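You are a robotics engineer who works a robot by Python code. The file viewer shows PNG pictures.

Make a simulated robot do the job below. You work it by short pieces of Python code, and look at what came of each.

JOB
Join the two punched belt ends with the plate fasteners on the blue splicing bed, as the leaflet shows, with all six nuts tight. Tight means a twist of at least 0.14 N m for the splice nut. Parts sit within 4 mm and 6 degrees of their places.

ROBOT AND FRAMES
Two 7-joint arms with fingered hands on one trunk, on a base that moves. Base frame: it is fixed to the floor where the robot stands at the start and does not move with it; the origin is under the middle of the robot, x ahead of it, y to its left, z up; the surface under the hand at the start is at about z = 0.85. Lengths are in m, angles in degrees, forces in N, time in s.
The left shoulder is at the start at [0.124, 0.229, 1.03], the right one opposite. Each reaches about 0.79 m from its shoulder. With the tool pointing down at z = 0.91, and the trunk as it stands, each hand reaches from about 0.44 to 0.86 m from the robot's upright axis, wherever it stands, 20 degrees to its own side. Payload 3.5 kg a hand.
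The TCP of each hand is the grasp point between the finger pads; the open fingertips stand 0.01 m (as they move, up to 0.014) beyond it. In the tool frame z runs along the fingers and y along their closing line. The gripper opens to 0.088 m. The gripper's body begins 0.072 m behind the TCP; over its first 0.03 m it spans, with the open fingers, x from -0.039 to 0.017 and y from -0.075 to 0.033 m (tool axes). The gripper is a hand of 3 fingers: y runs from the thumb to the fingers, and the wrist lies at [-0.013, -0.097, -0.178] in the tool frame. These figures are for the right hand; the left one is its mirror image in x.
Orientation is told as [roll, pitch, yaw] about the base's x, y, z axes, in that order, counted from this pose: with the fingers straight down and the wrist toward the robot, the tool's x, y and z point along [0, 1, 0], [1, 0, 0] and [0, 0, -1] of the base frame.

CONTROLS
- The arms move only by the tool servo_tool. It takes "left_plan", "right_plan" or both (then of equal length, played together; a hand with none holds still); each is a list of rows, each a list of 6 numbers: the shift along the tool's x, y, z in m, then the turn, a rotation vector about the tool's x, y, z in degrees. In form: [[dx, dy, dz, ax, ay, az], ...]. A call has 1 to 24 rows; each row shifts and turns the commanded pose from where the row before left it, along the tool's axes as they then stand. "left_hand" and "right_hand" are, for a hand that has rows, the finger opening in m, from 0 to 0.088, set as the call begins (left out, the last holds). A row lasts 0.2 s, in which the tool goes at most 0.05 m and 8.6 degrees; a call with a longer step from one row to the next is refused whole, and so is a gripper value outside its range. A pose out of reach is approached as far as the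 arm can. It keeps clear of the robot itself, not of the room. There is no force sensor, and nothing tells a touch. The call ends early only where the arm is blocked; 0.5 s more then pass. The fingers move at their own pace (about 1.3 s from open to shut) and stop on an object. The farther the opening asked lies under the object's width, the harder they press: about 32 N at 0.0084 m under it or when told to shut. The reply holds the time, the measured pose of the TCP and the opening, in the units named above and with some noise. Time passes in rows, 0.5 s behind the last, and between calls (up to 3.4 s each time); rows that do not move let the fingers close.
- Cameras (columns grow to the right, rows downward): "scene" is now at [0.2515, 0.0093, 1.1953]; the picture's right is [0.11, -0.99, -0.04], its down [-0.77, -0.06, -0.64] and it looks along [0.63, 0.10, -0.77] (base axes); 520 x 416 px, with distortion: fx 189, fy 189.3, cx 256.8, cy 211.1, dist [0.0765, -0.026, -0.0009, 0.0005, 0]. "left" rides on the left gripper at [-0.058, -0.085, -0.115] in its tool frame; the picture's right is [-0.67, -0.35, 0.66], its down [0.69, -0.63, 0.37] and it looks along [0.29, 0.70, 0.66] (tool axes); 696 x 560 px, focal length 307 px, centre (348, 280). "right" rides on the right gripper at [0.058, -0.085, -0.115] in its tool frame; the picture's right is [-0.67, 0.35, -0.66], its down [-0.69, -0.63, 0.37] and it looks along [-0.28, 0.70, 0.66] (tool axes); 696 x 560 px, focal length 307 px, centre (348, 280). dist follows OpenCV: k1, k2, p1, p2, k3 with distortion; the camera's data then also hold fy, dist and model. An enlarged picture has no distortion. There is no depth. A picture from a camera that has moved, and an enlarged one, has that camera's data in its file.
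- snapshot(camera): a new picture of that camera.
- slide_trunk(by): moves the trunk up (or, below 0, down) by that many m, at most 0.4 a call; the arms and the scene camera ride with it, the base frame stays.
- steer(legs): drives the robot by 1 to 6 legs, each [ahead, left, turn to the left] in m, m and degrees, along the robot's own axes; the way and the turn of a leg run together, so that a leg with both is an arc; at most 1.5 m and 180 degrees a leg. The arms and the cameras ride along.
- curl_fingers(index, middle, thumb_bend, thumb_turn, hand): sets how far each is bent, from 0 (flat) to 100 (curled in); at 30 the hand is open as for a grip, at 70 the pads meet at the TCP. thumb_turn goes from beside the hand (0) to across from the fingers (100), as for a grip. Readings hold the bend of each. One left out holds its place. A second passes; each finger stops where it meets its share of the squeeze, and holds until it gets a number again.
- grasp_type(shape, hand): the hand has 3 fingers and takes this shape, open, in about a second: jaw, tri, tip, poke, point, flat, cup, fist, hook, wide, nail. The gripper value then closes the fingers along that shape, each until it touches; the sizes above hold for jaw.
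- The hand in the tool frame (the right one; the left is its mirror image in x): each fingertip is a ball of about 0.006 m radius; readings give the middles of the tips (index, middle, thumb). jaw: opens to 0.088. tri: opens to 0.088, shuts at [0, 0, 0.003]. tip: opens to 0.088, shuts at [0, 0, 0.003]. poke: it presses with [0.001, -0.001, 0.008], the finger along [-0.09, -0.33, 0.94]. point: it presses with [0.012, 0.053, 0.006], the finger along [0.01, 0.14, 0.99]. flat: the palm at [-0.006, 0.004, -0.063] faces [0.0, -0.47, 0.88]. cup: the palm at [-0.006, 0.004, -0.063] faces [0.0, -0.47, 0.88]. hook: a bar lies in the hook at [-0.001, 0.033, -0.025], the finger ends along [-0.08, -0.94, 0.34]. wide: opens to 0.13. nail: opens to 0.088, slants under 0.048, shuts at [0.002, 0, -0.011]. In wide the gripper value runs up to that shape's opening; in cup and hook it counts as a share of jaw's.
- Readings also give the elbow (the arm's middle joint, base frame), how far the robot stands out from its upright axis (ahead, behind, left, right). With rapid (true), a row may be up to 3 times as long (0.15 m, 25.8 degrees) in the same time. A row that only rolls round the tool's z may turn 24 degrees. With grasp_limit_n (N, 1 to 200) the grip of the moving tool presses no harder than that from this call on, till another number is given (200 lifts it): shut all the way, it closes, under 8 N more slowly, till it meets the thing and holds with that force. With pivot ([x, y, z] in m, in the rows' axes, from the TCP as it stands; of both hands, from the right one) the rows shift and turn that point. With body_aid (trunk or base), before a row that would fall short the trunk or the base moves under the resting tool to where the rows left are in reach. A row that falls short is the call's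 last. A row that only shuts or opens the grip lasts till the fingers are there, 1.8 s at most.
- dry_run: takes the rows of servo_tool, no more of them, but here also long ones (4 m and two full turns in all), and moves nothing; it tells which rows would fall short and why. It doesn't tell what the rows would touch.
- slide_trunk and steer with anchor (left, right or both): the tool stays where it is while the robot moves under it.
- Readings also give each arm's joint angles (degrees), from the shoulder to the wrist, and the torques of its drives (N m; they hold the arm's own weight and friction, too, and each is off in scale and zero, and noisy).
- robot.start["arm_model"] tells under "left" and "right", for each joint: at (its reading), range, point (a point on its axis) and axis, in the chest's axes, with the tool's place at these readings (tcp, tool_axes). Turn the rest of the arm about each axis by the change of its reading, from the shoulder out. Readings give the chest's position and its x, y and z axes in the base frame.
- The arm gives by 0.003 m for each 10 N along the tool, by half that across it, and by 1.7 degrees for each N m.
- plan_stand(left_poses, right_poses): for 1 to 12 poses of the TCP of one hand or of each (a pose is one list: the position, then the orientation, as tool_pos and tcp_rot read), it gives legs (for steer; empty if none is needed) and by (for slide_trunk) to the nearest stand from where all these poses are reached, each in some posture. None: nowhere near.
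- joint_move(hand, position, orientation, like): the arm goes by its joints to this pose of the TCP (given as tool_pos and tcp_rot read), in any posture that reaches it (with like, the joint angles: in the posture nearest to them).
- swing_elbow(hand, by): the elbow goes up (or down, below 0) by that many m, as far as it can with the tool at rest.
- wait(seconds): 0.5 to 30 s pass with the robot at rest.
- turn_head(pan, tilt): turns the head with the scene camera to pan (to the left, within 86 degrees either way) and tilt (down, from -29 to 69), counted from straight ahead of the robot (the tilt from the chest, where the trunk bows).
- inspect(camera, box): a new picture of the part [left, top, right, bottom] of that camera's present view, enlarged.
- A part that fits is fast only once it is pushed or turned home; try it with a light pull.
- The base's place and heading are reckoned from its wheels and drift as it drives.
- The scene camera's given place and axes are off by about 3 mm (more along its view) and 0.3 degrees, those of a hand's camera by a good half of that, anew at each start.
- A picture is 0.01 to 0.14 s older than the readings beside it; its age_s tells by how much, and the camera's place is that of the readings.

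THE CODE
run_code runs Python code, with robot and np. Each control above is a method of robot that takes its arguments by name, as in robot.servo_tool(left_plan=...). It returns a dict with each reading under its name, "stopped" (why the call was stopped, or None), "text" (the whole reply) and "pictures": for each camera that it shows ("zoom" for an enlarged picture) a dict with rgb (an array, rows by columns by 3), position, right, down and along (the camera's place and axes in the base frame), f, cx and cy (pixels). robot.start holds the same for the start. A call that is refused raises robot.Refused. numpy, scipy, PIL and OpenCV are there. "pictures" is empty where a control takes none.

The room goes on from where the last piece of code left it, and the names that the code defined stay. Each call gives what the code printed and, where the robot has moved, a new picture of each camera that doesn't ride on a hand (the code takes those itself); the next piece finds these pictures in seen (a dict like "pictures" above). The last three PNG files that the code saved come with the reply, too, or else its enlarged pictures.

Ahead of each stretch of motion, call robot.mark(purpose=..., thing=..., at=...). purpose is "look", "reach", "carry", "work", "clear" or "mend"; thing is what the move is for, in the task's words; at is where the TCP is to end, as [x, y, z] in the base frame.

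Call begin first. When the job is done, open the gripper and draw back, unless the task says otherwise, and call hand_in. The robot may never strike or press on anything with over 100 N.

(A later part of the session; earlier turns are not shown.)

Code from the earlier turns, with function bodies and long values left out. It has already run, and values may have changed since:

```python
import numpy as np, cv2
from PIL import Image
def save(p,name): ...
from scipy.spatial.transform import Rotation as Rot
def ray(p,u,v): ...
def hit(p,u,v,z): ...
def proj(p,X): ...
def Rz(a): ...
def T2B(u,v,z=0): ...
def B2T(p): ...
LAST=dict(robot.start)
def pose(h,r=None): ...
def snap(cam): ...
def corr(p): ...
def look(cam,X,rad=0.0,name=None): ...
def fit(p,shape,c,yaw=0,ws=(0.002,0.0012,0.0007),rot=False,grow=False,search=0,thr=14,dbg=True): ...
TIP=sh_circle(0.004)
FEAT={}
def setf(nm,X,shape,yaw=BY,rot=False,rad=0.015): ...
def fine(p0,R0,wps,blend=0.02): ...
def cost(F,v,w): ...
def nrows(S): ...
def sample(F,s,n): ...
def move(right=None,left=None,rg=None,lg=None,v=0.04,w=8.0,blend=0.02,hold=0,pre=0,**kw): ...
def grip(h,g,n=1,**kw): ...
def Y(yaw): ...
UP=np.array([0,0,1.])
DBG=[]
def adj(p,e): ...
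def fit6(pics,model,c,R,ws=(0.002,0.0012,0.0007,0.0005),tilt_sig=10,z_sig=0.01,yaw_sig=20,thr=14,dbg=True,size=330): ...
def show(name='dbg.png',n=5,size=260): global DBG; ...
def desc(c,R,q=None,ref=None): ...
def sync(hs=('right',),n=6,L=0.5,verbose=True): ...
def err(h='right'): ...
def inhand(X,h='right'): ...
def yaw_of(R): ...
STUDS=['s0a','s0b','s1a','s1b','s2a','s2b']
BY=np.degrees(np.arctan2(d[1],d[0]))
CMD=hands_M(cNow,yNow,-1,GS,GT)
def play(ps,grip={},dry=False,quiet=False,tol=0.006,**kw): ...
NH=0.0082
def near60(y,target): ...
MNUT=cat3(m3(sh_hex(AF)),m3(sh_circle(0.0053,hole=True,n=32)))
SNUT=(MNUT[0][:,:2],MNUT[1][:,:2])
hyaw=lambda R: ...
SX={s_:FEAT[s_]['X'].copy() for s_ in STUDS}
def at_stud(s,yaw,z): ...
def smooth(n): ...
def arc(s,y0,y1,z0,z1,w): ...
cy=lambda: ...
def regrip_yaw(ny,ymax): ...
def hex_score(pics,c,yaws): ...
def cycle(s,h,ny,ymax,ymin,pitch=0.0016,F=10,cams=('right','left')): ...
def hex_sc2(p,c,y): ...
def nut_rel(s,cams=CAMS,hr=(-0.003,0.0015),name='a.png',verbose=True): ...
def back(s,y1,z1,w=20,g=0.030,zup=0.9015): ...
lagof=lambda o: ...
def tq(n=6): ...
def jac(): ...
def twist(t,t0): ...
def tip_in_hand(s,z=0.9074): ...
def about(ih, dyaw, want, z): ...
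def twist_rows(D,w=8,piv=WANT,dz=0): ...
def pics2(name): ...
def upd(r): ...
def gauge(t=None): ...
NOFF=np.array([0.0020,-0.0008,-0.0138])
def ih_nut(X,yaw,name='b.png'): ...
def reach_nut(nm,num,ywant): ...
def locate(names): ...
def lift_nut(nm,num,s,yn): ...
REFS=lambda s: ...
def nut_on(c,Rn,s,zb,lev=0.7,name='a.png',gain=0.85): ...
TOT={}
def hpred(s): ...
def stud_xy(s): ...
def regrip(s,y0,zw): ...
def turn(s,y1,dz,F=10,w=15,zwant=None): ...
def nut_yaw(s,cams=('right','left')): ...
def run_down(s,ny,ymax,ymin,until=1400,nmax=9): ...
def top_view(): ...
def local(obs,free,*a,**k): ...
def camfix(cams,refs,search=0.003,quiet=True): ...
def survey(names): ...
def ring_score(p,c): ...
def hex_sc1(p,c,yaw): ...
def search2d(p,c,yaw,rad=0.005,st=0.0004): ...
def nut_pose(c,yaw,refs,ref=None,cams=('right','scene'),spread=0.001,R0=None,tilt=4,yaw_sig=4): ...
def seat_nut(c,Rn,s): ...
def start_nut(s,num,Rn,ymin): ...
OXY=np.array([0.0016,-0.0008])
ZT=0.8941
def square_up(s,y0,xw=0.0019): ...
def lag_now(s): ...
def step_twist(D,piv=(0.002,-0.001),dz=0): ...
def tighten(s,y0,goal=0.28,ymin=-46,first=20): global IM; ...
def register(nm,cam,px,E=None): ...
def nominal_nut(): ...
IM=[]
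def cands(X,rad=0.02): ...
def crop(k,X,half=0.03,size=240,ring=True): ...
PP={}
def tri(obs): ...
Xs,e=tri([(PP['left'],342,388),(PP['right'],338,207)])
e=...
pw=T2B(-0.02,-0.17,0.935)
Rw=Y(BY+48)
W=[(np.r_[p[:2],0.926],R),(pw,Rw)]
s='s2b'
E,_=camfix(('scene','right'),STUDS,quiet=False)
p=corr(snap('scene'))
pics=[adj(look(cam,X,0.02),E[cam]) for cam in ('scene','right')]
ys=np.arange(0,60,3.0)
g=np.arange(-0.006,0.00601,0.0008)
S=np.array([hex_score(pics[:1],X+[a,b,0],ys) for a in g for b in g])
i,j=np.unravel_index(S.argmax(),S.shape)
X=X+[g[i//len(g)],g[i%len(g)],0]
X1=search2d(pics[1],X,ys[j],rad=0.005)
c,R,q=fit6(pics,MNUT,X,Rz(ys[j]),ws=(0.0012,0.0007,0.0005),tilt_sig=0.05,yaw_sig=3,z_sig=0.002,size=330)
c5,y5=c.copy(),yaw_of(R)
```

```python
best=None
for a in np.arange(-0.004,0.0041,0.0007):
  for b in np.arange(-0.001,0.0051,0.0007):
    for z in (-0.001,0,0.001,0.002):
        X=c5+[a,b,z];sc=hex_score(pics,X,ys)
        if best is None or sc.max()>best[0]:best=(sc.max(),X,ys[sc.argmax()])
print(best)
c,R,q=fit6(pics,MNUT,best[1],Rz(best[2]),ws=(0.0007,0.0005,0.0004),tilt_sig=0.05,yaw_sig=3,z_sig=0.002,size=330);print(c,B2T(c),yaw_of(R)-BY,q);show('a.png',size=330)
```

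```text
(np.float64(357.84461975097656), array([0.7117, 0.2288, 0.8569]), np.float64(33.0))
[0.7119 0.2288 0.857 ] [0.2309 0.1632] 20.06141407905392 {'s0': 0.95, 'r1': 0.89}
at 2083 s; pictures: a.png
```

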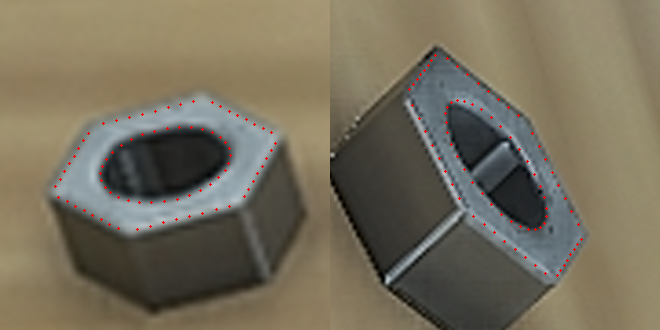

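```python
setf('n5',c,SNUT,yaw_of(R),[0],0.015);c5,y5=c.copy(),yaw_of(R)
ps_,pr_=corr(snap('scene')),corr(snap('right'))
for nm,a,b in (('leaflet bottom-left',(220,158.5),(393,172)),('top-left',(205,26),(631,84))):
    X,e=tri([(ps_,*a),(pr_,*b)]);print(nm,B2T(X),X[2],e)
NOFFL=NOFF*[-1,1,1]
yn=near60(y5,BY-40);Rg=Y(yn);g=c5-Rg@NOFFL
def at_studL(s,yaw,z):
    R=Y(BY+yaw);p=SX[s]-R@np.r_[-OXY[0],OXY[1],0];p[2]=z;return p,R
W=[(np.r_[g[:2],0.90],Rg),(g,Rg),(np.r_[g[:2],0.915],Rg),at_studL(s,-30,0.915),at_studL(s,-30,0.898)]+[at_studL(s,y,0.898) for y in range(-40,-181,-10)]
print(len(W));r=play({'left':W},dry=True)
```

```text
leaflet bottom-left [0.2165 0.0843] 0.8534708278173622 [array([-0.,  0.]), array([ 0.1, -0. ])]
top-left [0.361  0.0814] 1.115407172516867 [array([-0.1,  0.5]), array([ 1.2, -0.1])]
20
DRY 20 left hand would fall short: row 17, 18, 19, 20 (row 17: joint 5 at its end (1 is at the shoulder); short by 0.001 m and 4.0 degrees; the last pose is in reach with the trunk moved by -0.05 m; with body_aid the robot looks for a place from which the rows are in reach)
left fingertips at the last pose, as now bent (base frame): [[0.554, -0.004, 0.895], [0.603, 0.001, 0.937], [0.647, 0.019, 0.897]]
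at 2085 s; pictures: scene
```

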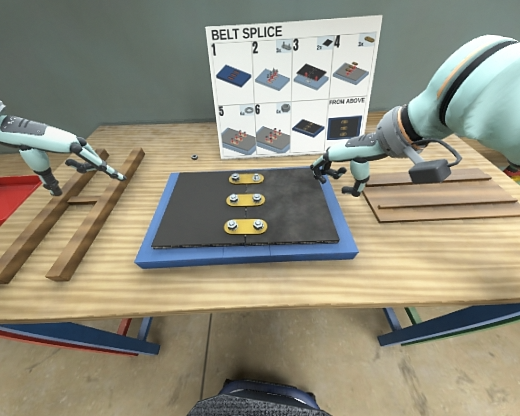

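```python
LPARK=CMD['left']
def ih_nutL(X,yaw):
    p=look('left',X,0.02);g=np.arange(-0.005,0.00501,0.0005);best=max((hex_score([p],X+[a,b,0],[yaw])[0],a,b) for a in g for b in g)
    c,Rn,q=fit6([p],MNUT,X+[best[1],best[2],0],Rz(yaw),ws=(0.0007,0.0005),tilt_sig=0.05,yaw_sig=2,z_sig=0.00001,size=300)
    pr,R=pose('left');ih=R.T@(c-pr);print('left cam: nut in hand',(ih*1e3).round(2),'yaw-hand %.1f'%(near60(yaw_of(Rn),hyaw(R))-hyaw(R)),q);return ih,list(q.values())[0]
robot.mark(purpose='reach',thing='nut 6',at=g.tolist())
upd(robot.grasp_type(shape='nail',hand='left'));sync(('left',),6)
p,R=CMD['left']
W=[(np.r_[g[:2]*0.85+p[:2]*0.15,0.925],Y(yn*0.85+hyaw(R)*0.15)),(np.r_[g[:2],0.885],Rg),(g+0.018*UP,Rg)]
assert 'every row' in move(left=W+[(g,Rg)],v=0.035,w=8,blend=0.015,dry=True)['text']
move(left=W,lg=0.030,v=0.035,w=8,blend=0.015,hold=2,grasp_limit_n=5)
DBG.clear();ih,q=ih_nutL(c5,yn);show('a.png',size=330);print(NOFFL,LAST['left_fingertips'])
p=snap('left');Image.fromarray(p['rgb']).save('b.png');save(look('scene',c5,0.05),'c.png')
```

```text
sync left true-my [ 0.05  0.7  -0.23] [-0.02  0.01  0.06] reading-true [-0.24  0.13 -0.27] [-0.18  0.11 -0.09] rms 0.34
DRY 12 every row is in reach
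left fingertips at the last pose, as now bent (base frame): [[0.755, 0.21, 0.84], [0.714, 0.238, 0.882], [0.669, 0.253, 0.842]]
t=2089.2 left pos [0.7144 0.2295 0.8615] err [ 0.9 -0.7  0.3] rot [-0.2, -0.1, -26.5] rerr [-0.2 -0.   0. ] gap 0.0305 bend [66.0, 93.0, 47.0, 100.0]
left cam: nut in hand [-3.34 -2.74  4.54] yaw-hand 1.0 {'l0': 0.8}
[-0.002  -0.0008 -0.0138] [[-0.0003, 0.0207, -0.011], [0.008, -0.0028, -0.0387], [-0.0007, -0.0221, -0.0109]]
at 2089 s; pictures: scene, a.png, b.png, c.png
```

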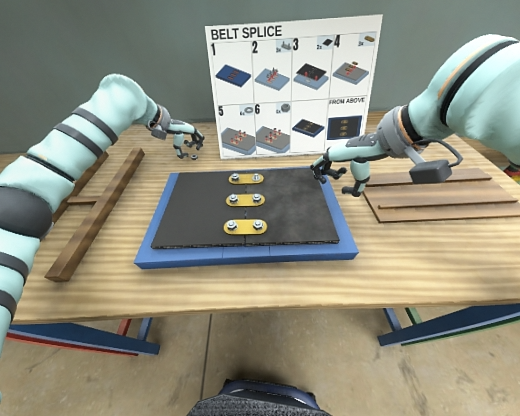

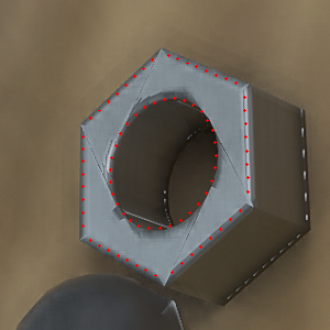

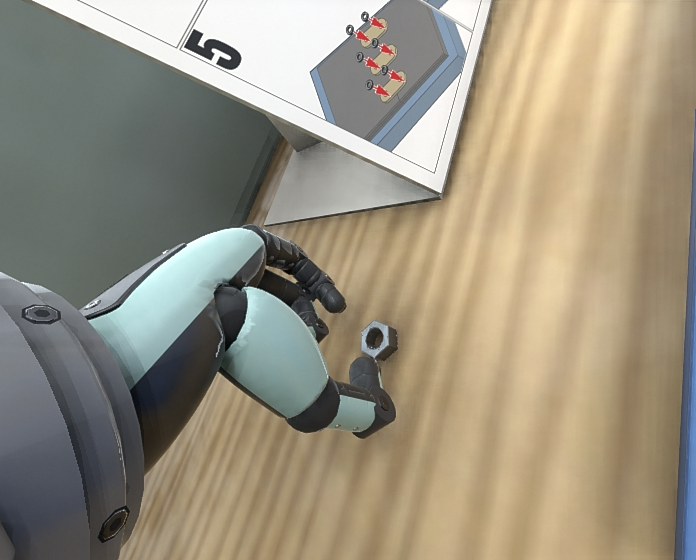

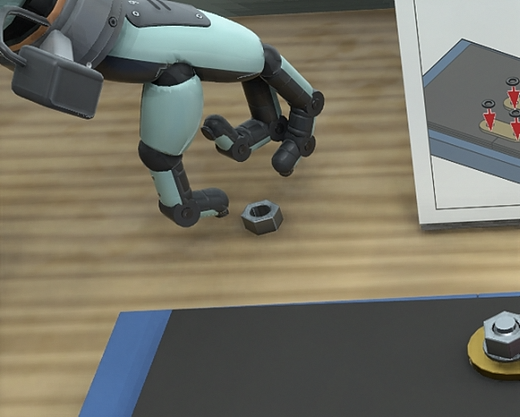

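```python
NOFFL=np.array([-0.0013,-0.0008,-0.0138])
p_,R_=pose('left');d=R_@(ih-NOFFL);p,R=CMD['left'];d[2]=0.8435-p[2];print(d)
move(left=[(p+d*[0.75,0.75,0.4],R),(p+d*[0.75,0.75,1],R)],v=0.005,blend=0.002,hold=2)
DBG.clear();ih,q=ih_nutL(c5,yn);show('a.png',size=330);print(LAST['left_fingertips']);save(look('scene',c5,0.03),'c.png')
```

```text
[-0.0027 -0.001  -0.0177]
t=2090.8 left pos [0.7111 0.2296 0.8448] err [-0.4  0.2  1.3] rot [-0.2, -0.2, -26.5] rerr [-0.3 -0.1  0. ] gap 0.0307 bend [66.0, 93.0, 48.0, 100.0]
left cam: nut in hand [ -1.92   0.5  -12.16] yaw-hand 0.7 {'l0': 0.65}
[[-0.0003, 0.0207, -0.011], [0.008, -0.0028, -0.0387], [-0.0007, -0.0221, -0.0109]]
at 2091 s; pictures: scene, a.png, c.png
```

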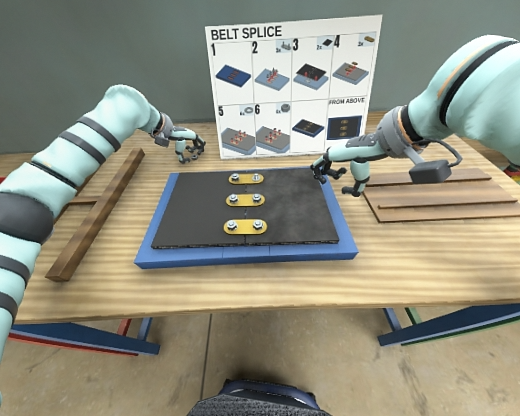

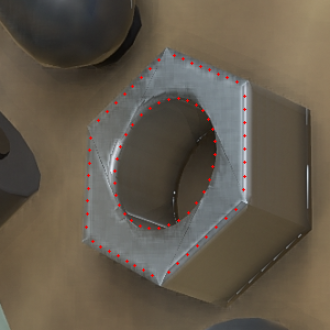

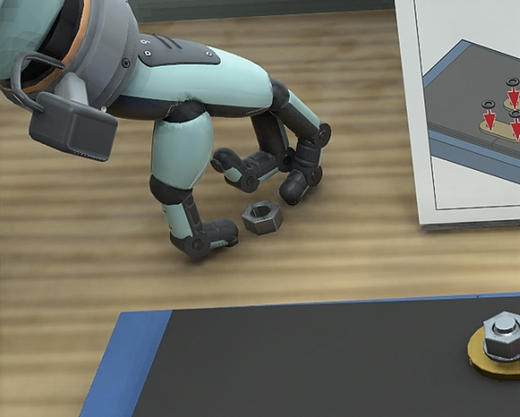

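```python
grip('left',0.0,grasp_limit_n=5);print(LAST['left_fingertips']);assert LAST['left_finger_gap']>0.008
FEAT['n5']['gone']=True;robot.mark(purpose='carry',thing='nut 6',at=(SX[s]-0.009*UP).tolist())
p0,R0=CMD['left']
play({'left':[(p0+dz*UP,R0) for dz in (0.004,0.012,0.020,0.032,0.046,0.060,0.070)]});print(LAST['left_fingertips'])
assert LAST['left_finger_gap']>0.008
def nut_poseL(c,yaw,ref=None,cams=('left','scene','right'),rad=0.003,tilt=6):
    E,_=camfix(cams,[n for n in STUDS if n!=s]);pics=[adj(p,E[p['cam']]) for p in (look(cam,c,0.022) for cam in cams) if p is not None]
    A=np.zeros((3,3));b=np.zeros(3);rays=[]
    for p in pics:
        X=search2d(p,c,yaw,rad=rad);d=X-p['position'];d/=np.linalg.norm(d);M=np.eye(3)-np.outer(d,d);A+=M;b+=M@X;rays.append((M,X))
    c=np.linalg.solve(A+1e-3*np.eye(3),b+1e-3*c);miss=max(np.linalg.norm(M@(c-X)) for M,X in rays)
    c,R,q=fit6(pics,MNUT,c,Rz(yaw),ws=(0.001,0.0007,0.0005,0.0004),tilt_sig=tilt,yaw_sig=4);desc(c,R,q,ref);hy=hyaw(pose('left')[1])
    print('  miss %.2f normal uv deg'%(miss*1e3),np.degrees((Rz(-BY)@R[:,2])[:2]).round(1),'in hand',inhand(c,'left'),'nut yaw - hand %.1f'%(near60(yaw_of(R),hy)-hy));show('a.png',n=3,size=330);return c,R,q
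p,R=pose('left');c=p+R@np.array([-0.0015,-0.001,-0.0128]);c,Rn,q=nut_poseL(c,yn,ref=c,rad=0.004)
```

```text
t=2091.9 left pos [0.7113 0.2297 0.8457] err [-0.2  0.3  2.2] rot [-0.2, -0.2, -26.5] rerr [-0.3 -0.1  0. ] gap 0.0142 bend [73.0, 93.0, 50.0, 100.0]
[[-0.002, 0.0112, -0.0094], [0.008, -0.0031, -0.04], [-0.0021, -0.0153, -0.0112]]
t=2093.8 left pos [0.7124 0.2291 0.9131] err [ 0.9 -0.3 -0.4] rot [-0.2, -0.1, -26.5] rerr [-0.2 -0.   0. ] gap 0.0127 bend [73.0, 100.0, 50.0, 100.0]
[[-0.0031, 0.0109, -0.0099], [0.008, -0.0015, -0.0486], [-0.0024, -0.0144, -0.0118]]
c [0.7108 0.2278 0.9255] uvz mm [-0.1  -0.45 -0.43] roll/pitch/yaw [ -2.07  -0.53 -40.32] {'l0': 0.41, 's1': 0.74, 'r2': 0.85}
  miss 1.80 normal uv deg [0.9 1.9] in hand [ -1.9  -0.8 -12.4] nut yaw - hand -0.4
at 2094 s; pictures: scene, a.png
```

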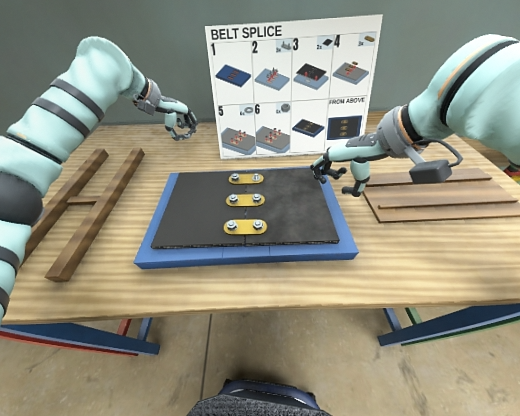

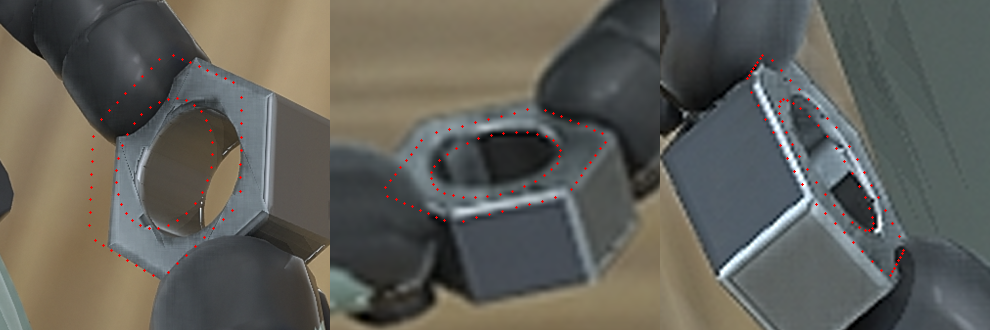

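```python
off=np.array([-0.0024,-0.0008,-0.0127]);p0,R0=CMD['left'];R2=Y(BY-28);tgt=SX[s]+(0.003+NH)*UP;g2=tgt-R2@off+np.array([0,0.0005,-0.0005]);z=g2[2]+0.010
W=[(np.r_[p0[:2]+0.15*(g2-p0)[:2],z],R0),(np.r_[g2[:2],z],R2),(g2,R2)]
assert 'every row' in move(left=W,v=0.03,w=8,blend=0.012,dry=True)['text']
move(left=W,v=0.03,w=8,blend=0.012,hold=2);assert LAST['left_finger_gap']>0.008
c,Rn,q=nut_poseL(tgt,BY-28,ref=SX[s],rad=0.005)
```

```text
DRY 11 every row is in reach
left fingertips at the last pose, as now bent (base frame): [[0.61, 0.005, 0.916], [0.6, 0.019, 0.954], [0.585, 0.013, 0.918]]
t=2096.5 left pos [0.6008 0.0114 0.9054] err [ 0.7  1.1 -0.2] rot [0.0, -0.1, -14.7] rerr [-0.  -0.1 -0.1] gap 0.0127 bend [73.0, 100.0, 50.0, 100.0]
c [0.5985 0.0088 0.9181] uvz mm [ 0.04  1.07 10.49] roll/pitch/yaw [  0.17   3.57 -28.27] {'l0': 0.62, 's1': 0.7, 'r2': 0.81}
  miss 0.26 normal uv deg [ 3.1 -1.8] in hand [ -3.1  -1.6 -12.7] nut yaw - hand -0.1
at 2097 s; pictures: scene, a.png
```

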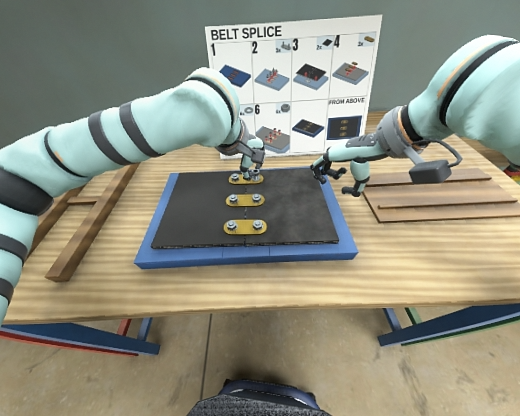

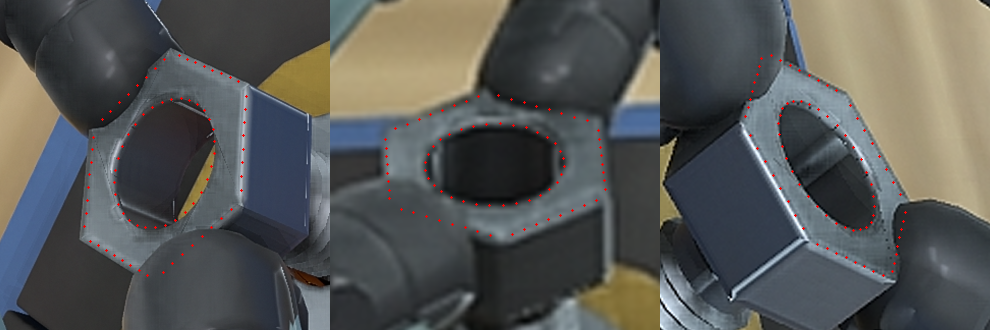

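```python
def nut_onL(c,Rn,zb,lev=0.7,gain=0.7):
    cb_=c-NH*0.5*Rn[:,2]+NH*0.5*UP;tgt=SX[s]+(NH+zb)*UP;tgt[:2]=cb_[:2]+(tgt-cb_)[:2]*gain+(c-cb_)[:2]
    n=Rn[:,2];dR=Rot.from_rotvec(lev*np.cross(n,UP)).as_matrix();p,R=CMD['left'];pr=pose('left')[0]
    p2=p+(tgt-c)+(np.eye(3)-dR)@(c-pr);R2=dR@R;d=p2-p
    move(left=[(p+d*[1,1,0.2],R2),(p2,R2)],v=0.003,w=2,blend=0.0007,hold=2);print(LAST['left_fingertips'])
    return nut_poseL(SX[s]+(NH+zb)*UP,yaw_of(Rn),ref=SX[s])
c,Rn,q=nut_onL(c,Rn,-0.0008);d=c-NH*Rn[:,2]-SX[s];print('bottom',(Rz(-BY)@d*1e3).round(2))
assert np.hypot(*d[:2])<0.0014 and sum(q.values())>1.6 and Rn[2,2]>0.994
c,Rn,q=nut_onL(c,Rn,-0.0046,lev=0.3,gain=0.6)
```

```text
t=2097.4 left pos [0.6006 0.0087 0.9028] err [-0.3 -0.7  0.2] rot [-0.3, -2.6, -14.7] rerr [-0.2 -0.1 -0.1] gap 0.0127 bend [73.0, 100.0, 50.0, 100.0]
[[-0.0031, 0.0109, -0.0099], [0.008, -0.0015, -0.0486], [-0.0024, -0.0144, -0.0118]]
c [0.5982 0.0076 0.9158] uvz mm [-0.51 -0.02  8.23] roll/pitch/yaw [  0.41   1.91 -23.31] {'l0': 0.47, 's1': 0.79, 'r2': 0.74}
  miss 0.24 normal uv deg [ 1.6 -1.1] in hand [ -1.8  -1.5 -13.1] nut yaw - hand 4.8
bottom [-0.74  0.15  0.03]
t=2098.3 left pos [0.6003 0.0107 0.8991] err [-1.1  1.3  1.1] rot [-0.1, -3.1, -14.9] rerr [ 0.1 -0.1 -0.3] gap 0.0125 bend [73.0, 100.0, 50.0, 100.0]
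[[-0.0031, 0.0109, -0.0099], [0.008, -0.0015, -0.0486], [-0.0024, -0.0144, -0.0118]]
c [0.5982 0.0076 0.9119] uvz mm [-0.53  0.04  4.29] roll/pitch/yaw [  0.89  -0.44 -28.28] {'l0': 0.51, 's1': 0.69, 'r2': 0.65}
  miss 0.20 normal uv deg [-0.8 -0.6] in hand [ -3.5  -0.6 -12.8] nut yaw - hand 0.1
at 2098 s; pictures: scene, a.png
```

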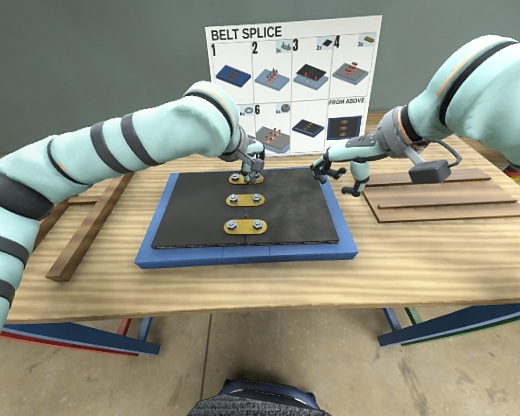

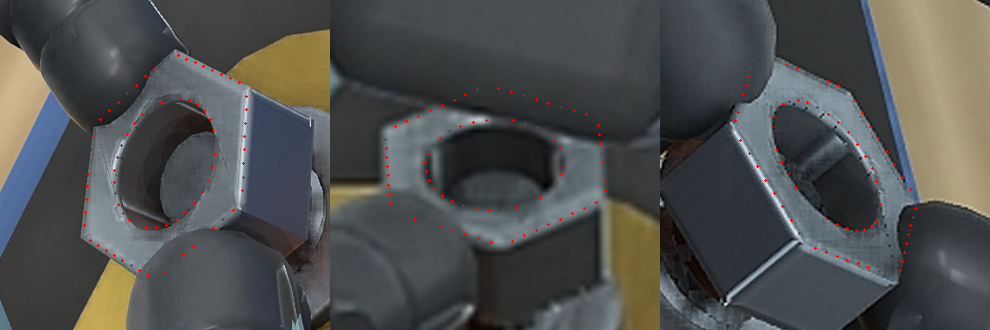

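```python
p0,R0=CMD['left'];offL=np.array([-0.003,-0.001,-0.0128]);D=110;n=15
wt=np.ones(n);wt[0]=wt[-1]=0.5;t=np.cumsum(wt)/wt.sum();cz=(p0+R0@offL)[2];e0=p0-(np.r_[SX[s][:2],cz]-R0@offL);print(e0)
ps=[]
for k in t:
    R=Rz(-D*k)@R0;ps.append((np.r_[SX[s][:2],cz-0.0009*k]-R@offL+e0*max(0,1-2.5*k),R))
assert 'every row' in play({'left':ps},dry=True)['text']
robot.mark(purpose='work',thing='nut 6',at=ps[-1][0].tolist())
play({'left':ps});print(LAST['left_fingertips'])
c,Rn,q=nut_poseL(SX[s]+0.0037*UP,BY-28-D+4,ref=SX[s],rad=0.002)
```

```text
[ 0.0003 -0.0008  0.    ]
DRY 15 every row is in reach
left fingertips at the last pose, as now bent (base frame): [[0.592, -0.002, 0.908], [0.609, 0.004, 0.945], [0.607, 0.019, 0.908]]
t=2101.8 left pos [0.6002 0.0031 0.897 ] err [ 0.  -1.6 -0.1] rot [-0.2, -3.0, -124.8] rerr [ 0.1 -0.  -0.2] gap 0.0133 bend [73.0, 100.0, 50.0, 100.0]
[[-0.0022, 0.0112, -0.0111], [0.008, -0.0015, -0.0486], [-0.0023, -0.0148, -0.0114]]
c [0.5985 0.0079 0.9116] uvz mm [-0.15  0.26  3.95] roll/pitch/yaw [   2.67   -0.69 -128.47] {'l0': 0.54, 's1': 0.69, 'r2': 0.41}
  miss 0.27 normal uv deg [-1.7  2.2] in hand [ -4.2  -2.2 -14.7] nut yaw - hand 9.8
at 2102 s; pictures: scene, a.png
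```

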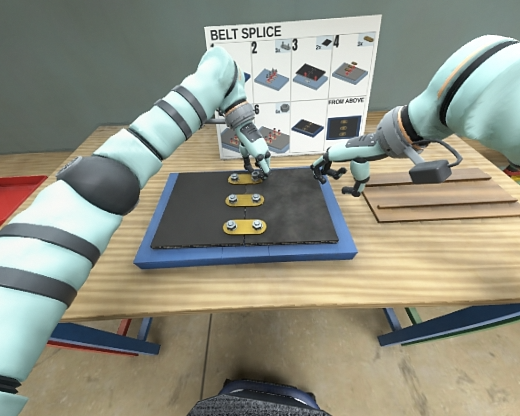

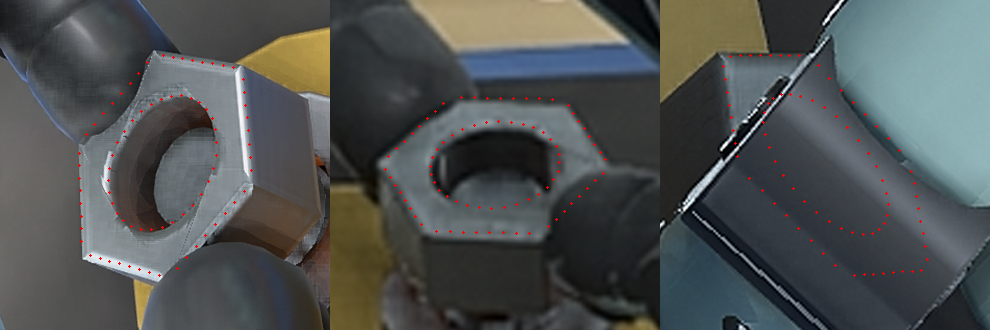

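```python
TOT[s]=100.;ny=111.5
def rows(h,W,v=0.035,w=8,blend=0.015):
    F=fine(*CMD[h],W,blend);S=cost(F,v,w);return sample(F,S,nrows(S[-1]))
robot.mark(purpose='clear',thing='nut 6',at=LPARK[0].tolist())
play({'left':[CMD['left']]*2},{'left':0.030});print(LAST['left_fingertips'])
p,R=CMD['left'];RL=rows('left',[(np.r_[p[:2],0.932],R),LPARK])
zw=SX[s][2]+hpred(s)-0.0143;g,Rg=at_stud(s,109.5,zw)
RR=[CMD['right']]*5+rows('right',[(np.r_[g[:2],0.928],Rg),(g+0.012*UP,Rg)],v=0.03)
n=max(len(RL),len(RR))+1;RL+=[RL[-1]]*(n-len(RL));RR+=[RR[-1]]*(n-len(RR));print(n,min(np.linalg.norm(a[0]-b[0]) for a,b in zip(RL,RR)))
r=play({'left':RL,'right':RR},dry=True);assert 'every row' in r['text']
robot.mark(purpose='reach',thing='nut 6',at=g.tolist())
play({'left':RL,'right':RR});sync(('right',),6)
c,Rn,q=nut_pose(SX[s]+0.0037*UP,BY+ny,REFS(s),ref=SX[s],tilt=6,cams=('right','scene','left'));show('a.png',n=3,size=330)
for y in (120,124):play({'right':[at_stud(s,y,0.8975)]},dry=True)
r=play({'right':arc(s,109.5,-72,0.897,0.897,12)},dry=True)
```

```text
t=2103.9 left pos [0.6009 0.0048 0.8959] err [ 0.7  0.1 -1.2] rot [-0.2, -3.2, -124.6] rerr [-0.1  0.1 -0. ] gap 0.0294 bend [66.0, 93.0, 48.0, 100.0]
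[[-0.0009, 0.021, -0.0102], [0.0082, -0.0026, -0.0399], [-0.0008, -0.0221, -0.0105]]
16 0.1696322678041454
DRY 16 every row is in reach
left fingertips at the last pose, as now bent (base frame): [[0.457, 0.246, 0.985], [0.451, 0.271, 1.015], [0.433, 0.282, 0.986]]
right fingertips at the last pose, as now bent (base frame): [[0.587, 0.025, 0.919], [0.607, 0.009, 0.949], [0.61, -0.011, 0.92]]
t=2108.2 left pos [0.4454 0.2654 0.975 ] err [-0.1  1.3  0. ] rot [-0.1, 0.0, -56.7] rerr [-0.1  0.1 -0.1] gap 0.0294 bend [66.0, 93.0, 48.0, 100.0]
t=2108.2 right pos [0.599  0.0073 0.9085] err [ 0.  -0.8 -0.5] rot [-0.1, -0.1, 122.9] rerr [ 0.1 -0.  -0. ] gap 0.0302 bend [66.0, 93.0, 48.0, 100.0]
sync right true-my [ 0.17 -0.36 -0.06] [ 0.02 -0.01 -0.04] reading-true [-0.17 -0.4  -0.49] [ 0.12 -0.02  0.01] rms 0.44
c [0.5981 0.0076 0.9113] uvz mm [-0.6   0.06  3.67] roll/pitch/yaw [ -2.27   1.97 109.41] {'r0': 0.75, 's1': 0.84, 'l2': 0.54}
  miss 0.17 normal uv deg [-2.8  1.1] in hand [ 0.6  0.8 -2.8] nut yaw - hand -0.1
DRY 1 every row is in reach
right fingertips at the last pose, as now bent (base frame): [[0.584, 0.023, 0.908], [0.607, 0.011, 0.938], [0.613, -0.009, 0.909]]
DRY 1 every row is in reach
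right fingertips at the last pose, as now bent (base frame): [[0.582, 0.022, 0.908], [0.606, 0.012, 0.938], [0.614, -0.008, 0.909]]
DRY 17 every row is in reach
right fingertips at the last pose, as now bent (base frame): [[0.609, -0.012, 0.907], [0.589, 0.004, 0.937], [0.587, 0.024, 0.908]]
at 2108 s; pictures: scene, a.png
```

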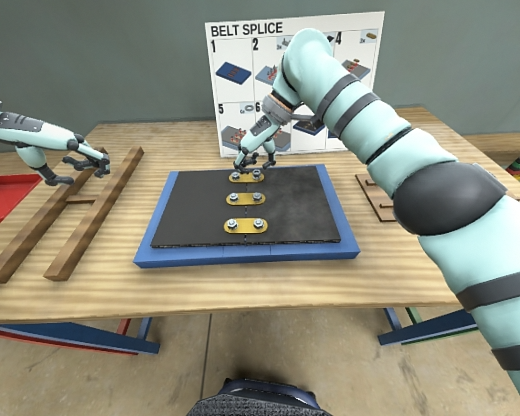

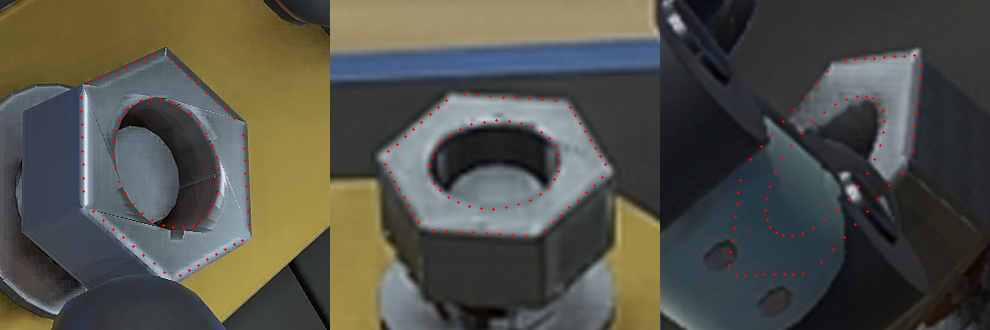

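```python
FEAT[s]['gone']=True
robot.mark(purpose='work',thing='nut 6',at=at_stud(s,-66,zw)[0].tolist())
g,Rg=at_stud(s,108.5,zw);play({'right':[(g+dz*UP,Rg) for dz in (0.007,0.003,0,0)]})
turn(s,-66,-0.0007,F=10,zwant=zw);print(gauge());ny=nut_yaw(s);TOT[s]=102+109.4-ny
ny=run_down(s,ny,120,-66,until=700,nmax=2);o=nut_rel(s,('right','left','scene'),hr=(0,0.005));print(hpred(s))
```

```text
t=2109.1 right pos [0.5992 0.0089 0.8961] err [ 0.2  0.9 -0.9] rot [0.0, -0.1, 122.0] rerr [0.1 0.1 0.1] gap 0.0302 bend [66.0, 93.0, 48.0, 100.0]
t=2113.9 right pos [0.5966 0.0042 0.8971] err [-0.7 -0.7  0.1] rot [0.1, -0.1, -52.7] rerr [-0.  -0.1 -0.1] gap 0.0102 bend [73.0, 100.0, 50.0, 100.0]
-0.08951793965818412
   nut yaw -61.4 lag 4.7 peak 1.76
t=2118.4 right pos [0.5982 0.0082 0.8961] err [-0.6  0.  -0.2] rot [0.2, 0.1, 130.0] rerr [-0.2  0.1 -0. ] gap 0.0304 bend [66.0, 93.0, 47.0, 100.0]
   drift [-0.   0.3  0. ] stud moved None
t=2122.9 right pos [0.5949 0.0041 0.8961] err [-2.4 -0.8  0.5] rot [-0.3, 0.1, -52.8] rerr [-0.1  0.3 -0.2] gap 0.0117 bend [73.0, 100.0, 50.0, 100.0]
   nut yaw -56.9 lag 9.3 peak 1.63
   total 448 pred h 2.28 gauge -0.092
t=2126.7 right pos [0.5994 0.0082 0.8959] err [0.7 0.  0.3] rot [-0.1, -0.2, 133.3] rerr [ 0.2  0.1 -0.1] gap 0.0302 bend [66.0, 93.0, 49.0, 100.0]
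   drift [-0.   0.1 -0.7] stud moved [-0.5  0.2  0. ]
t=2131.1 right pos [0.595  0.0057 0.8937] err [-1.9  0.7 -0.4] rot [0.0, -0.2, -52.5] rerr [-0.2 -0.1  0.1] gap 0.0132 bend [73.0, 100.0, 50.0, 100.0]
   nut yaw -59.9 lag 6.0 peak 1.70
   total 631 pred h 1.52 gauge -0.040
   right tip [-0.62 -0.02] h 1.20 lag 10.7 q 1.00 0.55
   scene tip [0.05 0.13] h 0.93 lag 5.1 q 0.92 0.50
0.0015194757426197645
at 2131 s; pictures: scene, a.png
```

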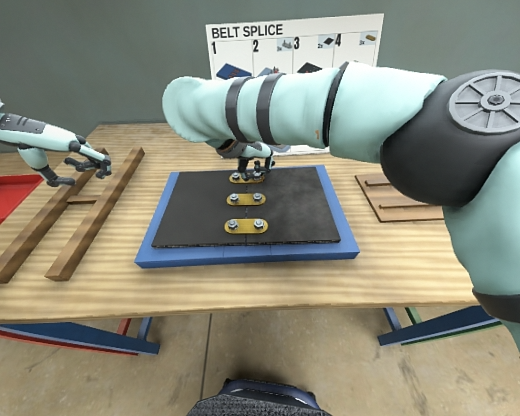

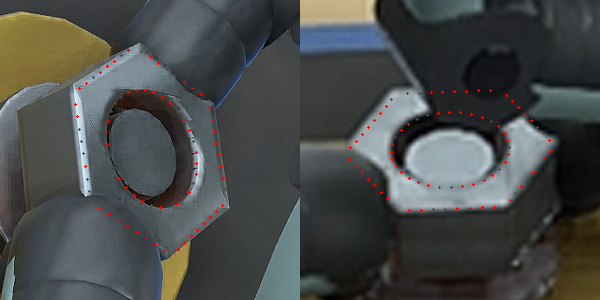

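```python
ny=run_down(s,ny,121,-62,until=1400,nmax=4);o=nut_rel(s,('right','left','scene'),hr=(-0.003,0.001));print(hpred(s),TOT[s],ny)
```

```text
t=2135.0 right pos [0.599  0.0084 0.8961] err [0.6 0.2 1.3] rot [0.0, -0.1, 131.7] rerr [0.1 0.1 0.2] gap 0.0301 bend [67.0, 93.0, 48.0, 100.0]
   drift [ 0.3  0.2 -0.2] stud moved None
t=2140.1 right pos [0.5967 0.0053 0.892 ] err [-0.4  0.4 -1. ] rot [0.0, 0.0, -48.6] rerr [ 0.  0. -0.] gap 0.0129 bend [73.0, 100.0, 50.0, 100.0]
   nut yaw -56.9 lag 5.1 peak 1.56
   total 808 pred h 0.78 gauge -0.044
t=2144.9 right pos [0.5983 0.0079 0.8928] err [-0.  -0.4 -1.3] rot [0.1, 0.0, 134.3] rerr [-0.1  0.1 -0.1] gap 0.0293 bend [66.0, 93.0, 49.0, 100.0]
   drift [ 0.6  0.1 -0.2] stud moved [ 0.1 -0.3  0. ]
t=2149.0 right pos [0.5953 0.0036 0.893 ] err [-1.9 -1.2 -1.2] rot [-0.1, 0.0, -48.8] rerr [-0.1  0.1 -0.2] gap 0.0119 bend [73.0, 100.0, 50.0, 100.0]
   nut yaw -61.4 lag 0.8 peak 1.53
   total 993 pred h 0.01 gauge 0.031
t=2152.9 right pos [0.5983 0.0079 0.8944] err [-0.3 -0.2  0.9] rot [-0.1, -0.1, 129.9] rerr [ 0.1 -0.  -0.1] gap 0.0308 bend [66.0, 93.0, 48.0, 100.0]
   drift [-0.6  0.2  0.1] stud moved [-0.  -0.3  0. ]
t=2157.5 right pos [0.5956 0.0039 0.8929] err [-1.6 -0.7 -0.1] rot [0.1, -0.3, -48.5] rerr [-0.2 -0.3  0.1] gap 0.0113 bend [73.0, 100.0, 50.0, 100.0]
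   nut yaw -55.4 lag 6.5 peak 1.60
   total 1167 pred h -0.71 gauge -0.017
t=2161.6 right pos [0.5997 0.0075 0.8939] err [ 1.2 -0.4  0.4] rot [0.2, 0.0, 134.6] rerr [-0.1  0.1  0.2] gap 0.0310 bend [66.0, 93.0, 47.0, 100.0]
   drift [ 1.1 -0.4  0.3] stud moved [-0.1 -0.6  0. ]
t=2166.0 right pos [0.5957 0.0034 0.8928] err [-1.6 -0.7 -1. ] rot [-0.4, 0.2, -48.7] rerr [-0.1  0.4 -0.1] gap 0.0136 bend [73.0, 100.0, 50.0, 100.0]
   nut yaw -62.9 lag -0.8 peak 1.72
   total 1354 pred h -1.49 gauge -0.018
   right tip [-0.04 -0.61] h -1.74 lag 4.9 q 0.88 0.53
   scene tip [-0.08 -0.35] h -1.70 lag 5.9 q 0.90 0.59
-0.001493024257380236 1354.3258217712566 -62.92582177125658
at 2166 s; pictures: scene, a.png
```

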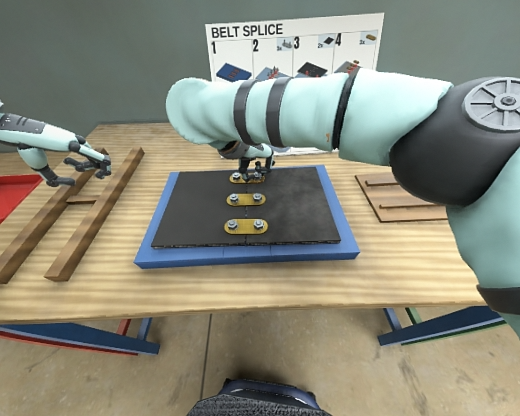

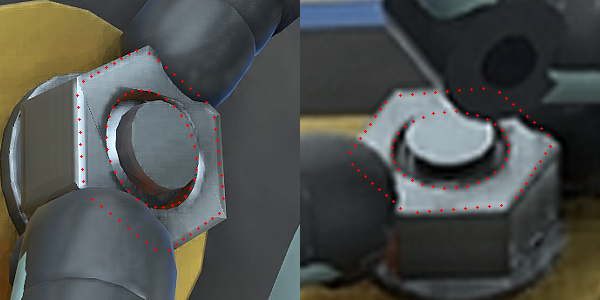

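```python
TOT[s]-=3;ny=-60
ny=run_down(s,ny,5,-60,until=1470,nmax=1)
y0=min(near60(ny,120)-1,122);print('y0',y0);T0=TOT[s];ny0=near60(ny,120)
robot.mark(purpose='work',thing='nut 6',at=at_stud(s,0,ZT)[0].tolist())
gm=tighten(s,y0,goal=0.30)
```

```text
t=2169.3 right pos [0.599  0.006  0.8947] err [-0.   1.6  1.2] rot [-0.2, -0.1, 10.9] rerr [-0.2 -0.1 -0.5] gap 0.0293 bend [66.0, 93.0, 49.0, 100.0]
   drift [-0.5  1.  -0.4] stud moved None
t=2171.2 right pos [0.5979 0.0028 0.8929] err [ 0.6 -1.3  0.7] rot [-0.1, 0.0, -46.8] rerr [-0.1  0.1 -0.2] gap 0.0120 bend [73.0, 99.0, 50.0, 100.0]
   nut yaw -49.4 lag 10.8 peak 1.72
   total 1401 pred h -1.69 gauge -0.057
y0 122
t=2175.8 right pos [0.6009 0.006  0.8955] err [ 2.4 -1.5  1.4] rot [0.1, 0.0, 135.4] rerr [-0.1  0.1 -0. ] gap 0.0296 bend [67.0, 93.0, 48.0, 100.0]
   drift [ 0.6 -0.7  0.1] stud moved [ 0.3 -0.3  0. ]
tq [19.505  4.395  2.77   3.06   0.35   0.19   0.01 ] sd [0.115 0.185 0.05  0.11  0.01  0.01  0.01 ]
  stud in hand [  2.12   3.94 -11.89] q 0.98 nut yaw 131.6 lag 9.6
t=2178.1 right pos [0.5996 0.0089 0.8939] err [0.5 2.2 0.6] rot [0.2, 0.0, 135.4] rerr [-0.1  0.1 -0.1] gap 0.0159 bend [72.0, 93.0, 50.0, 100.0]
g0 -0.028 shut -0.013 [[0.0023, 0.0129, -0.0108], [0.0028, -0.0135, -0.0118]]
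  yaw 102.1 gauge -0.086 lag 6 gap 0.0114 z 0.8941 [[0.0024, 0.0128, -0.0095], [0.0008, -0.0123, -0.0106]] [0.81, -0.19, 0.1] err [-1.1 -0.  -0.8]
  yaw 82.1 gauge -0.040 lag 6 gap 0.0114 z 0.8946 [[0.0024, 0.0128, -0.0095], [0.0008, -0.0123, -0.0106]] [1.04, 0.15, 0.12] err [ 0.2 -1.1 -1.3]
  yaw 62.1 gauge -0.031 lag 6 gap 0.0114 z 0.8941 [[0.0024, 0.0128, -0.0095], [0.0008, -0.0123, -0.0106]] [1.07, 0.15, 0.1] err [ 0.6 -0.7 -0.8]
  yaw 42.1 gauge 0.045 lag 8 gap 0.0111 z 0.8935 [[0.0024, 0.0128, -0.0095], [0.0008, -0.0123, -0.0106]] [0.5, 0.44, 0.11] err [ 1.   0.  -0.2]
  yaw 32.1 gauge 0.092 lag 10 gap 0.0111 z 0.8935 [[0.0024, 0.0128, -0.0095], [0.0008, -0.0123, -0.0106]] [0.52, 0.38, 0.13] err [ 1.5 -0.3 -0.2]
  yaw 22.1 gauge 0.130 lag 12 gap 0.0110 z 0.8934 [[0.0024, 0.0128, -0.0095], [0.0008, -0.0123, -0.0106]] [0.42, 0.15, 0.11] err [ 0.6 -1.6 -0.2]
  yaw 12.1 gauge 0.148 lag 14 gap 0.0108 z 0.8934 [[0.0024, 0.0128, -0.0095], [0.0002, -0.0129, -0.0112]] [-0.02, -0.07, 0.11] err [ 0.6 -1.6 -0.2]
  yaw 2.1 gauge 0.177 lag 26 gap 0.0109 z 0.8939 [[0.0024, 0.0128, -0.0095], [-0.001, -0.013, -0.011]] [0.37, 0.06, 0.11] err [-0.6 -1.4 -0.7]
at 2185 s; pictures: scene, a.png, b.png
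```

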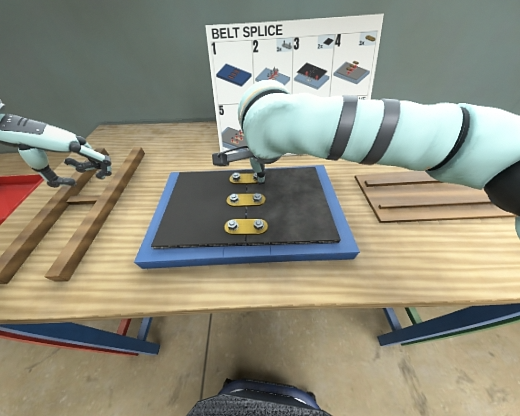

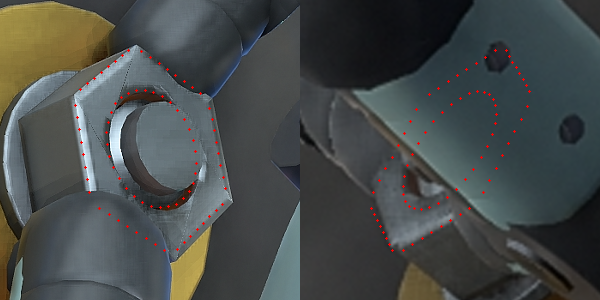

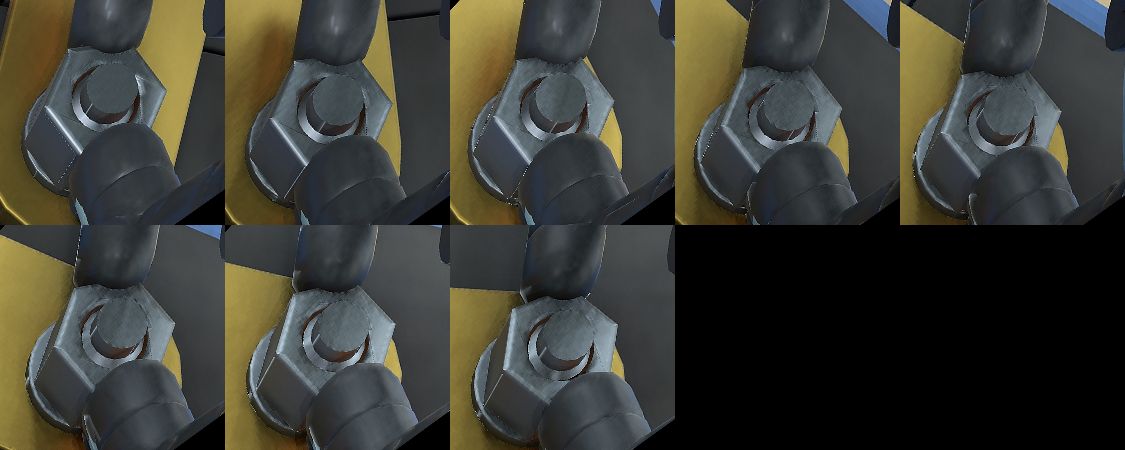

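```python
ny=nut_yaw(s,('right','left'));TOT[s]=1401+131-ny
def bite(s,ny,z=0.8950,lead=6,xw=0.0017):
    global IM
    IM=[];regrip(s,ny+lead,z);t0=tq(2);ih,ny=tip_in_hand(s)
    p,R=CMD['right'];e=z-pose('right')[0][2];zz=p[2]+(0.7*e if abs(e)>0.0005 else 0);ex=ih[0]-xw
    p2=np.r_[p[:2],zz]+R@np.r_[0.6*ex if abs(ex)>0.0007 else 0,0,0]
    play({'right':[(p2,R)]*5},{'right':0.0},grasp_limit_n=200);lg=lag_now(s)
    print('g0 %.3f shut %.3f lag %.0f'%(gauge(t0),gauge(),lg),LAST['right_fingertips'][::2]);return ny,lg
def sweep(D,piv=(0.002,-0.004),w=10):
    play({'right':twist_rows(D,w=w,piv=np.array(piv))},quiet=True);p,R=pose('right');g=gauge();lg=lag_now(s)
    print('  yaw %.1f nut %.1f gauge %.3f lag %.0f gap %.4f z %.4f'%(cy(),cy()+lg,g,lg,LAST['right_finger_gap'],p[2]),LAST['right_fingertips'][::2],LAST['right_joint torques'][4:],'err',(R.T@err('right')*1e3).round(1));return g,lg
def strip(name='b.png'):
    L_=list(IM)
    while len(L_)%5:L_.append(L_[0]*0)
    Image.fromarray(np.vstack([np.hstack(L_[i:i+5]) for i in range(0,len(L_),5)])).save(name)
def crank(s,lmax=18,goal=0.33,ymin=-50,piv=(0.002,-0.004),lg=0):
    gm=0
    for i in range(6):
        D=min(max(lmax+3-lg,6),cy()-ymin)
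        if D<4:break
        g,lg=sweep(D,piv);gm=max(gm,g)
        if lg>=lmax-1 or g>=goal or LAST['right_finger_gap']<0.0055:break
    strip();return gm
ny,lg=bite(s,ny);gm=crank(s,lg=lg)
```

```text
nut yaw 25.6 lag 23.1 peak 1.74
t=2187.6 right pos [0.6001 0.0046 0.8943] err [ 0.2 -0.5 -0.7] rot [0.0, 0.2, 44.9] rerr [-0.1  0.1 -0.1] gap 0.0296 bend [67.0, 93.0, 48.0, 100.0]
   drift [0. 1. 0.] stud moved [-0.1 -0.   0. ]
tq [17.485  3.71   7.68   0.675 -0.19   0.185  0.015] sd [0.055 0.02  0.01  0.025 0.    0.005 0.005]
  stud in hand [  4.06  -0.24 -13.1 ] q 0.88 nut yaw 24.6 lag -6.9
t=2190.1 right pos [0.5986 0.0067 0.8955] err [-0.3 -0.3 -0. ] rot [0.0, 0.2, 44.8] rerr [-0.1  0.1 -0.2] gap 0.0119 bend [73.0, 96.0, 50.0, 100.0]
g0 -0.009 shut -0.076 lag -8 [[0.002, 0.0107, -0.0099], [0.0018, -0.0145, -0.0118]]
  yaw 2.5 nut 24.5 gauge 0.069 lag 22 gap 0.0076 z 0.8959 [[0.0029, 0.0092, -0.0102], [-0.0033, -0.0136, -0.0108]] [-0.35, -0.97, -0.08] err [ 3.1 -0.4 -0.4]
at 2191 s; pictures: scene, a.png, b.png
```

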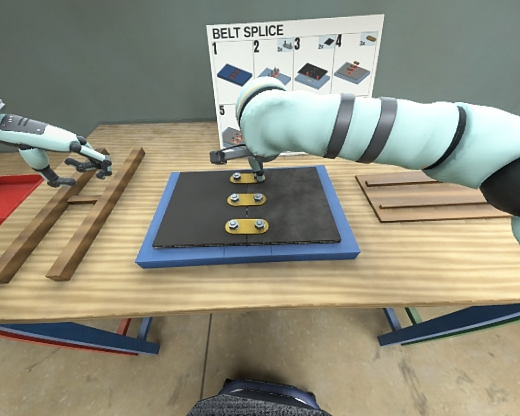

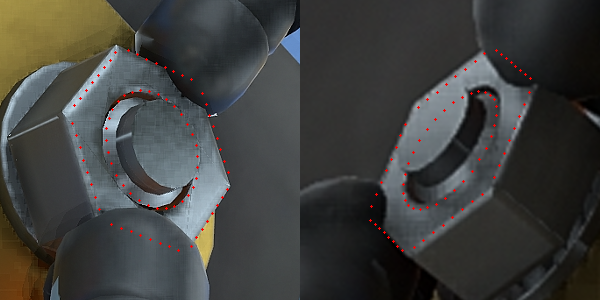

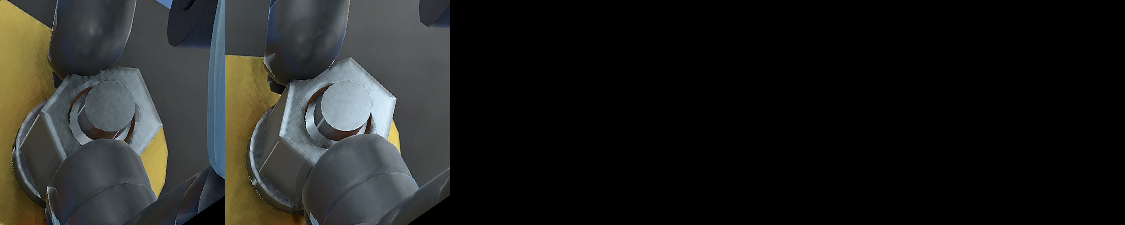

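```python
def tipfit(cam,E=None):
    p=look(cam,SX[s],0.02)
    if p is None:return None
    if E is not None:p=adj(p,E)
    best=None
    for dx in (0,-1,1,-2,2):
        for dy in (0,-1,1,-2,2):
            f=fit(p,TIP,SX[s]+[dx*0.001,dy*0.001,0],ws=(0.0008,0.0005,0.0004),dbg=False)
            if f and (best is None or f['q']>best['q']+0.02):best=f
    return p,best['c'],best['q']
def stereo_tip(cams=('right','left')):
    O=[tipfit(c_) for c_ in cams];X,e=tri([(p_,*proj(p_,c_)) for p_,c_,q_ in O]);pr,R=pose('right');ih=R.T@(X-pr);print('stereo stud in hand',(ih*1e3).round(2),[round(o[2],2) for o in O],e,X);return ih
ih=stereo_tip()
p,R=pose('right');PP={cam:look(cam,SX[s]-0.004*UP,0.025) for cam in ('left','right','scene')}
save(PP['left'],'a.png');save(PP['right'],'b.png');print(LAST['right_fingertips'])
```

```text
stereo stud in hand [ -1.02  -0.45 -11.4 ] [np.float64(0.96), np.float64(0.9)] [array([-0.4,  0.5]), array([-0.2,  0. ])] [0.5977 0.0066 0.9073]
[[0.0029, 0.0092, -0.0102], [-0.0074, -0.0031, -0.0492], [-0.0033, -0.0136, -0.0108]]
at 2191 s; pictures: a.png, b.png
```

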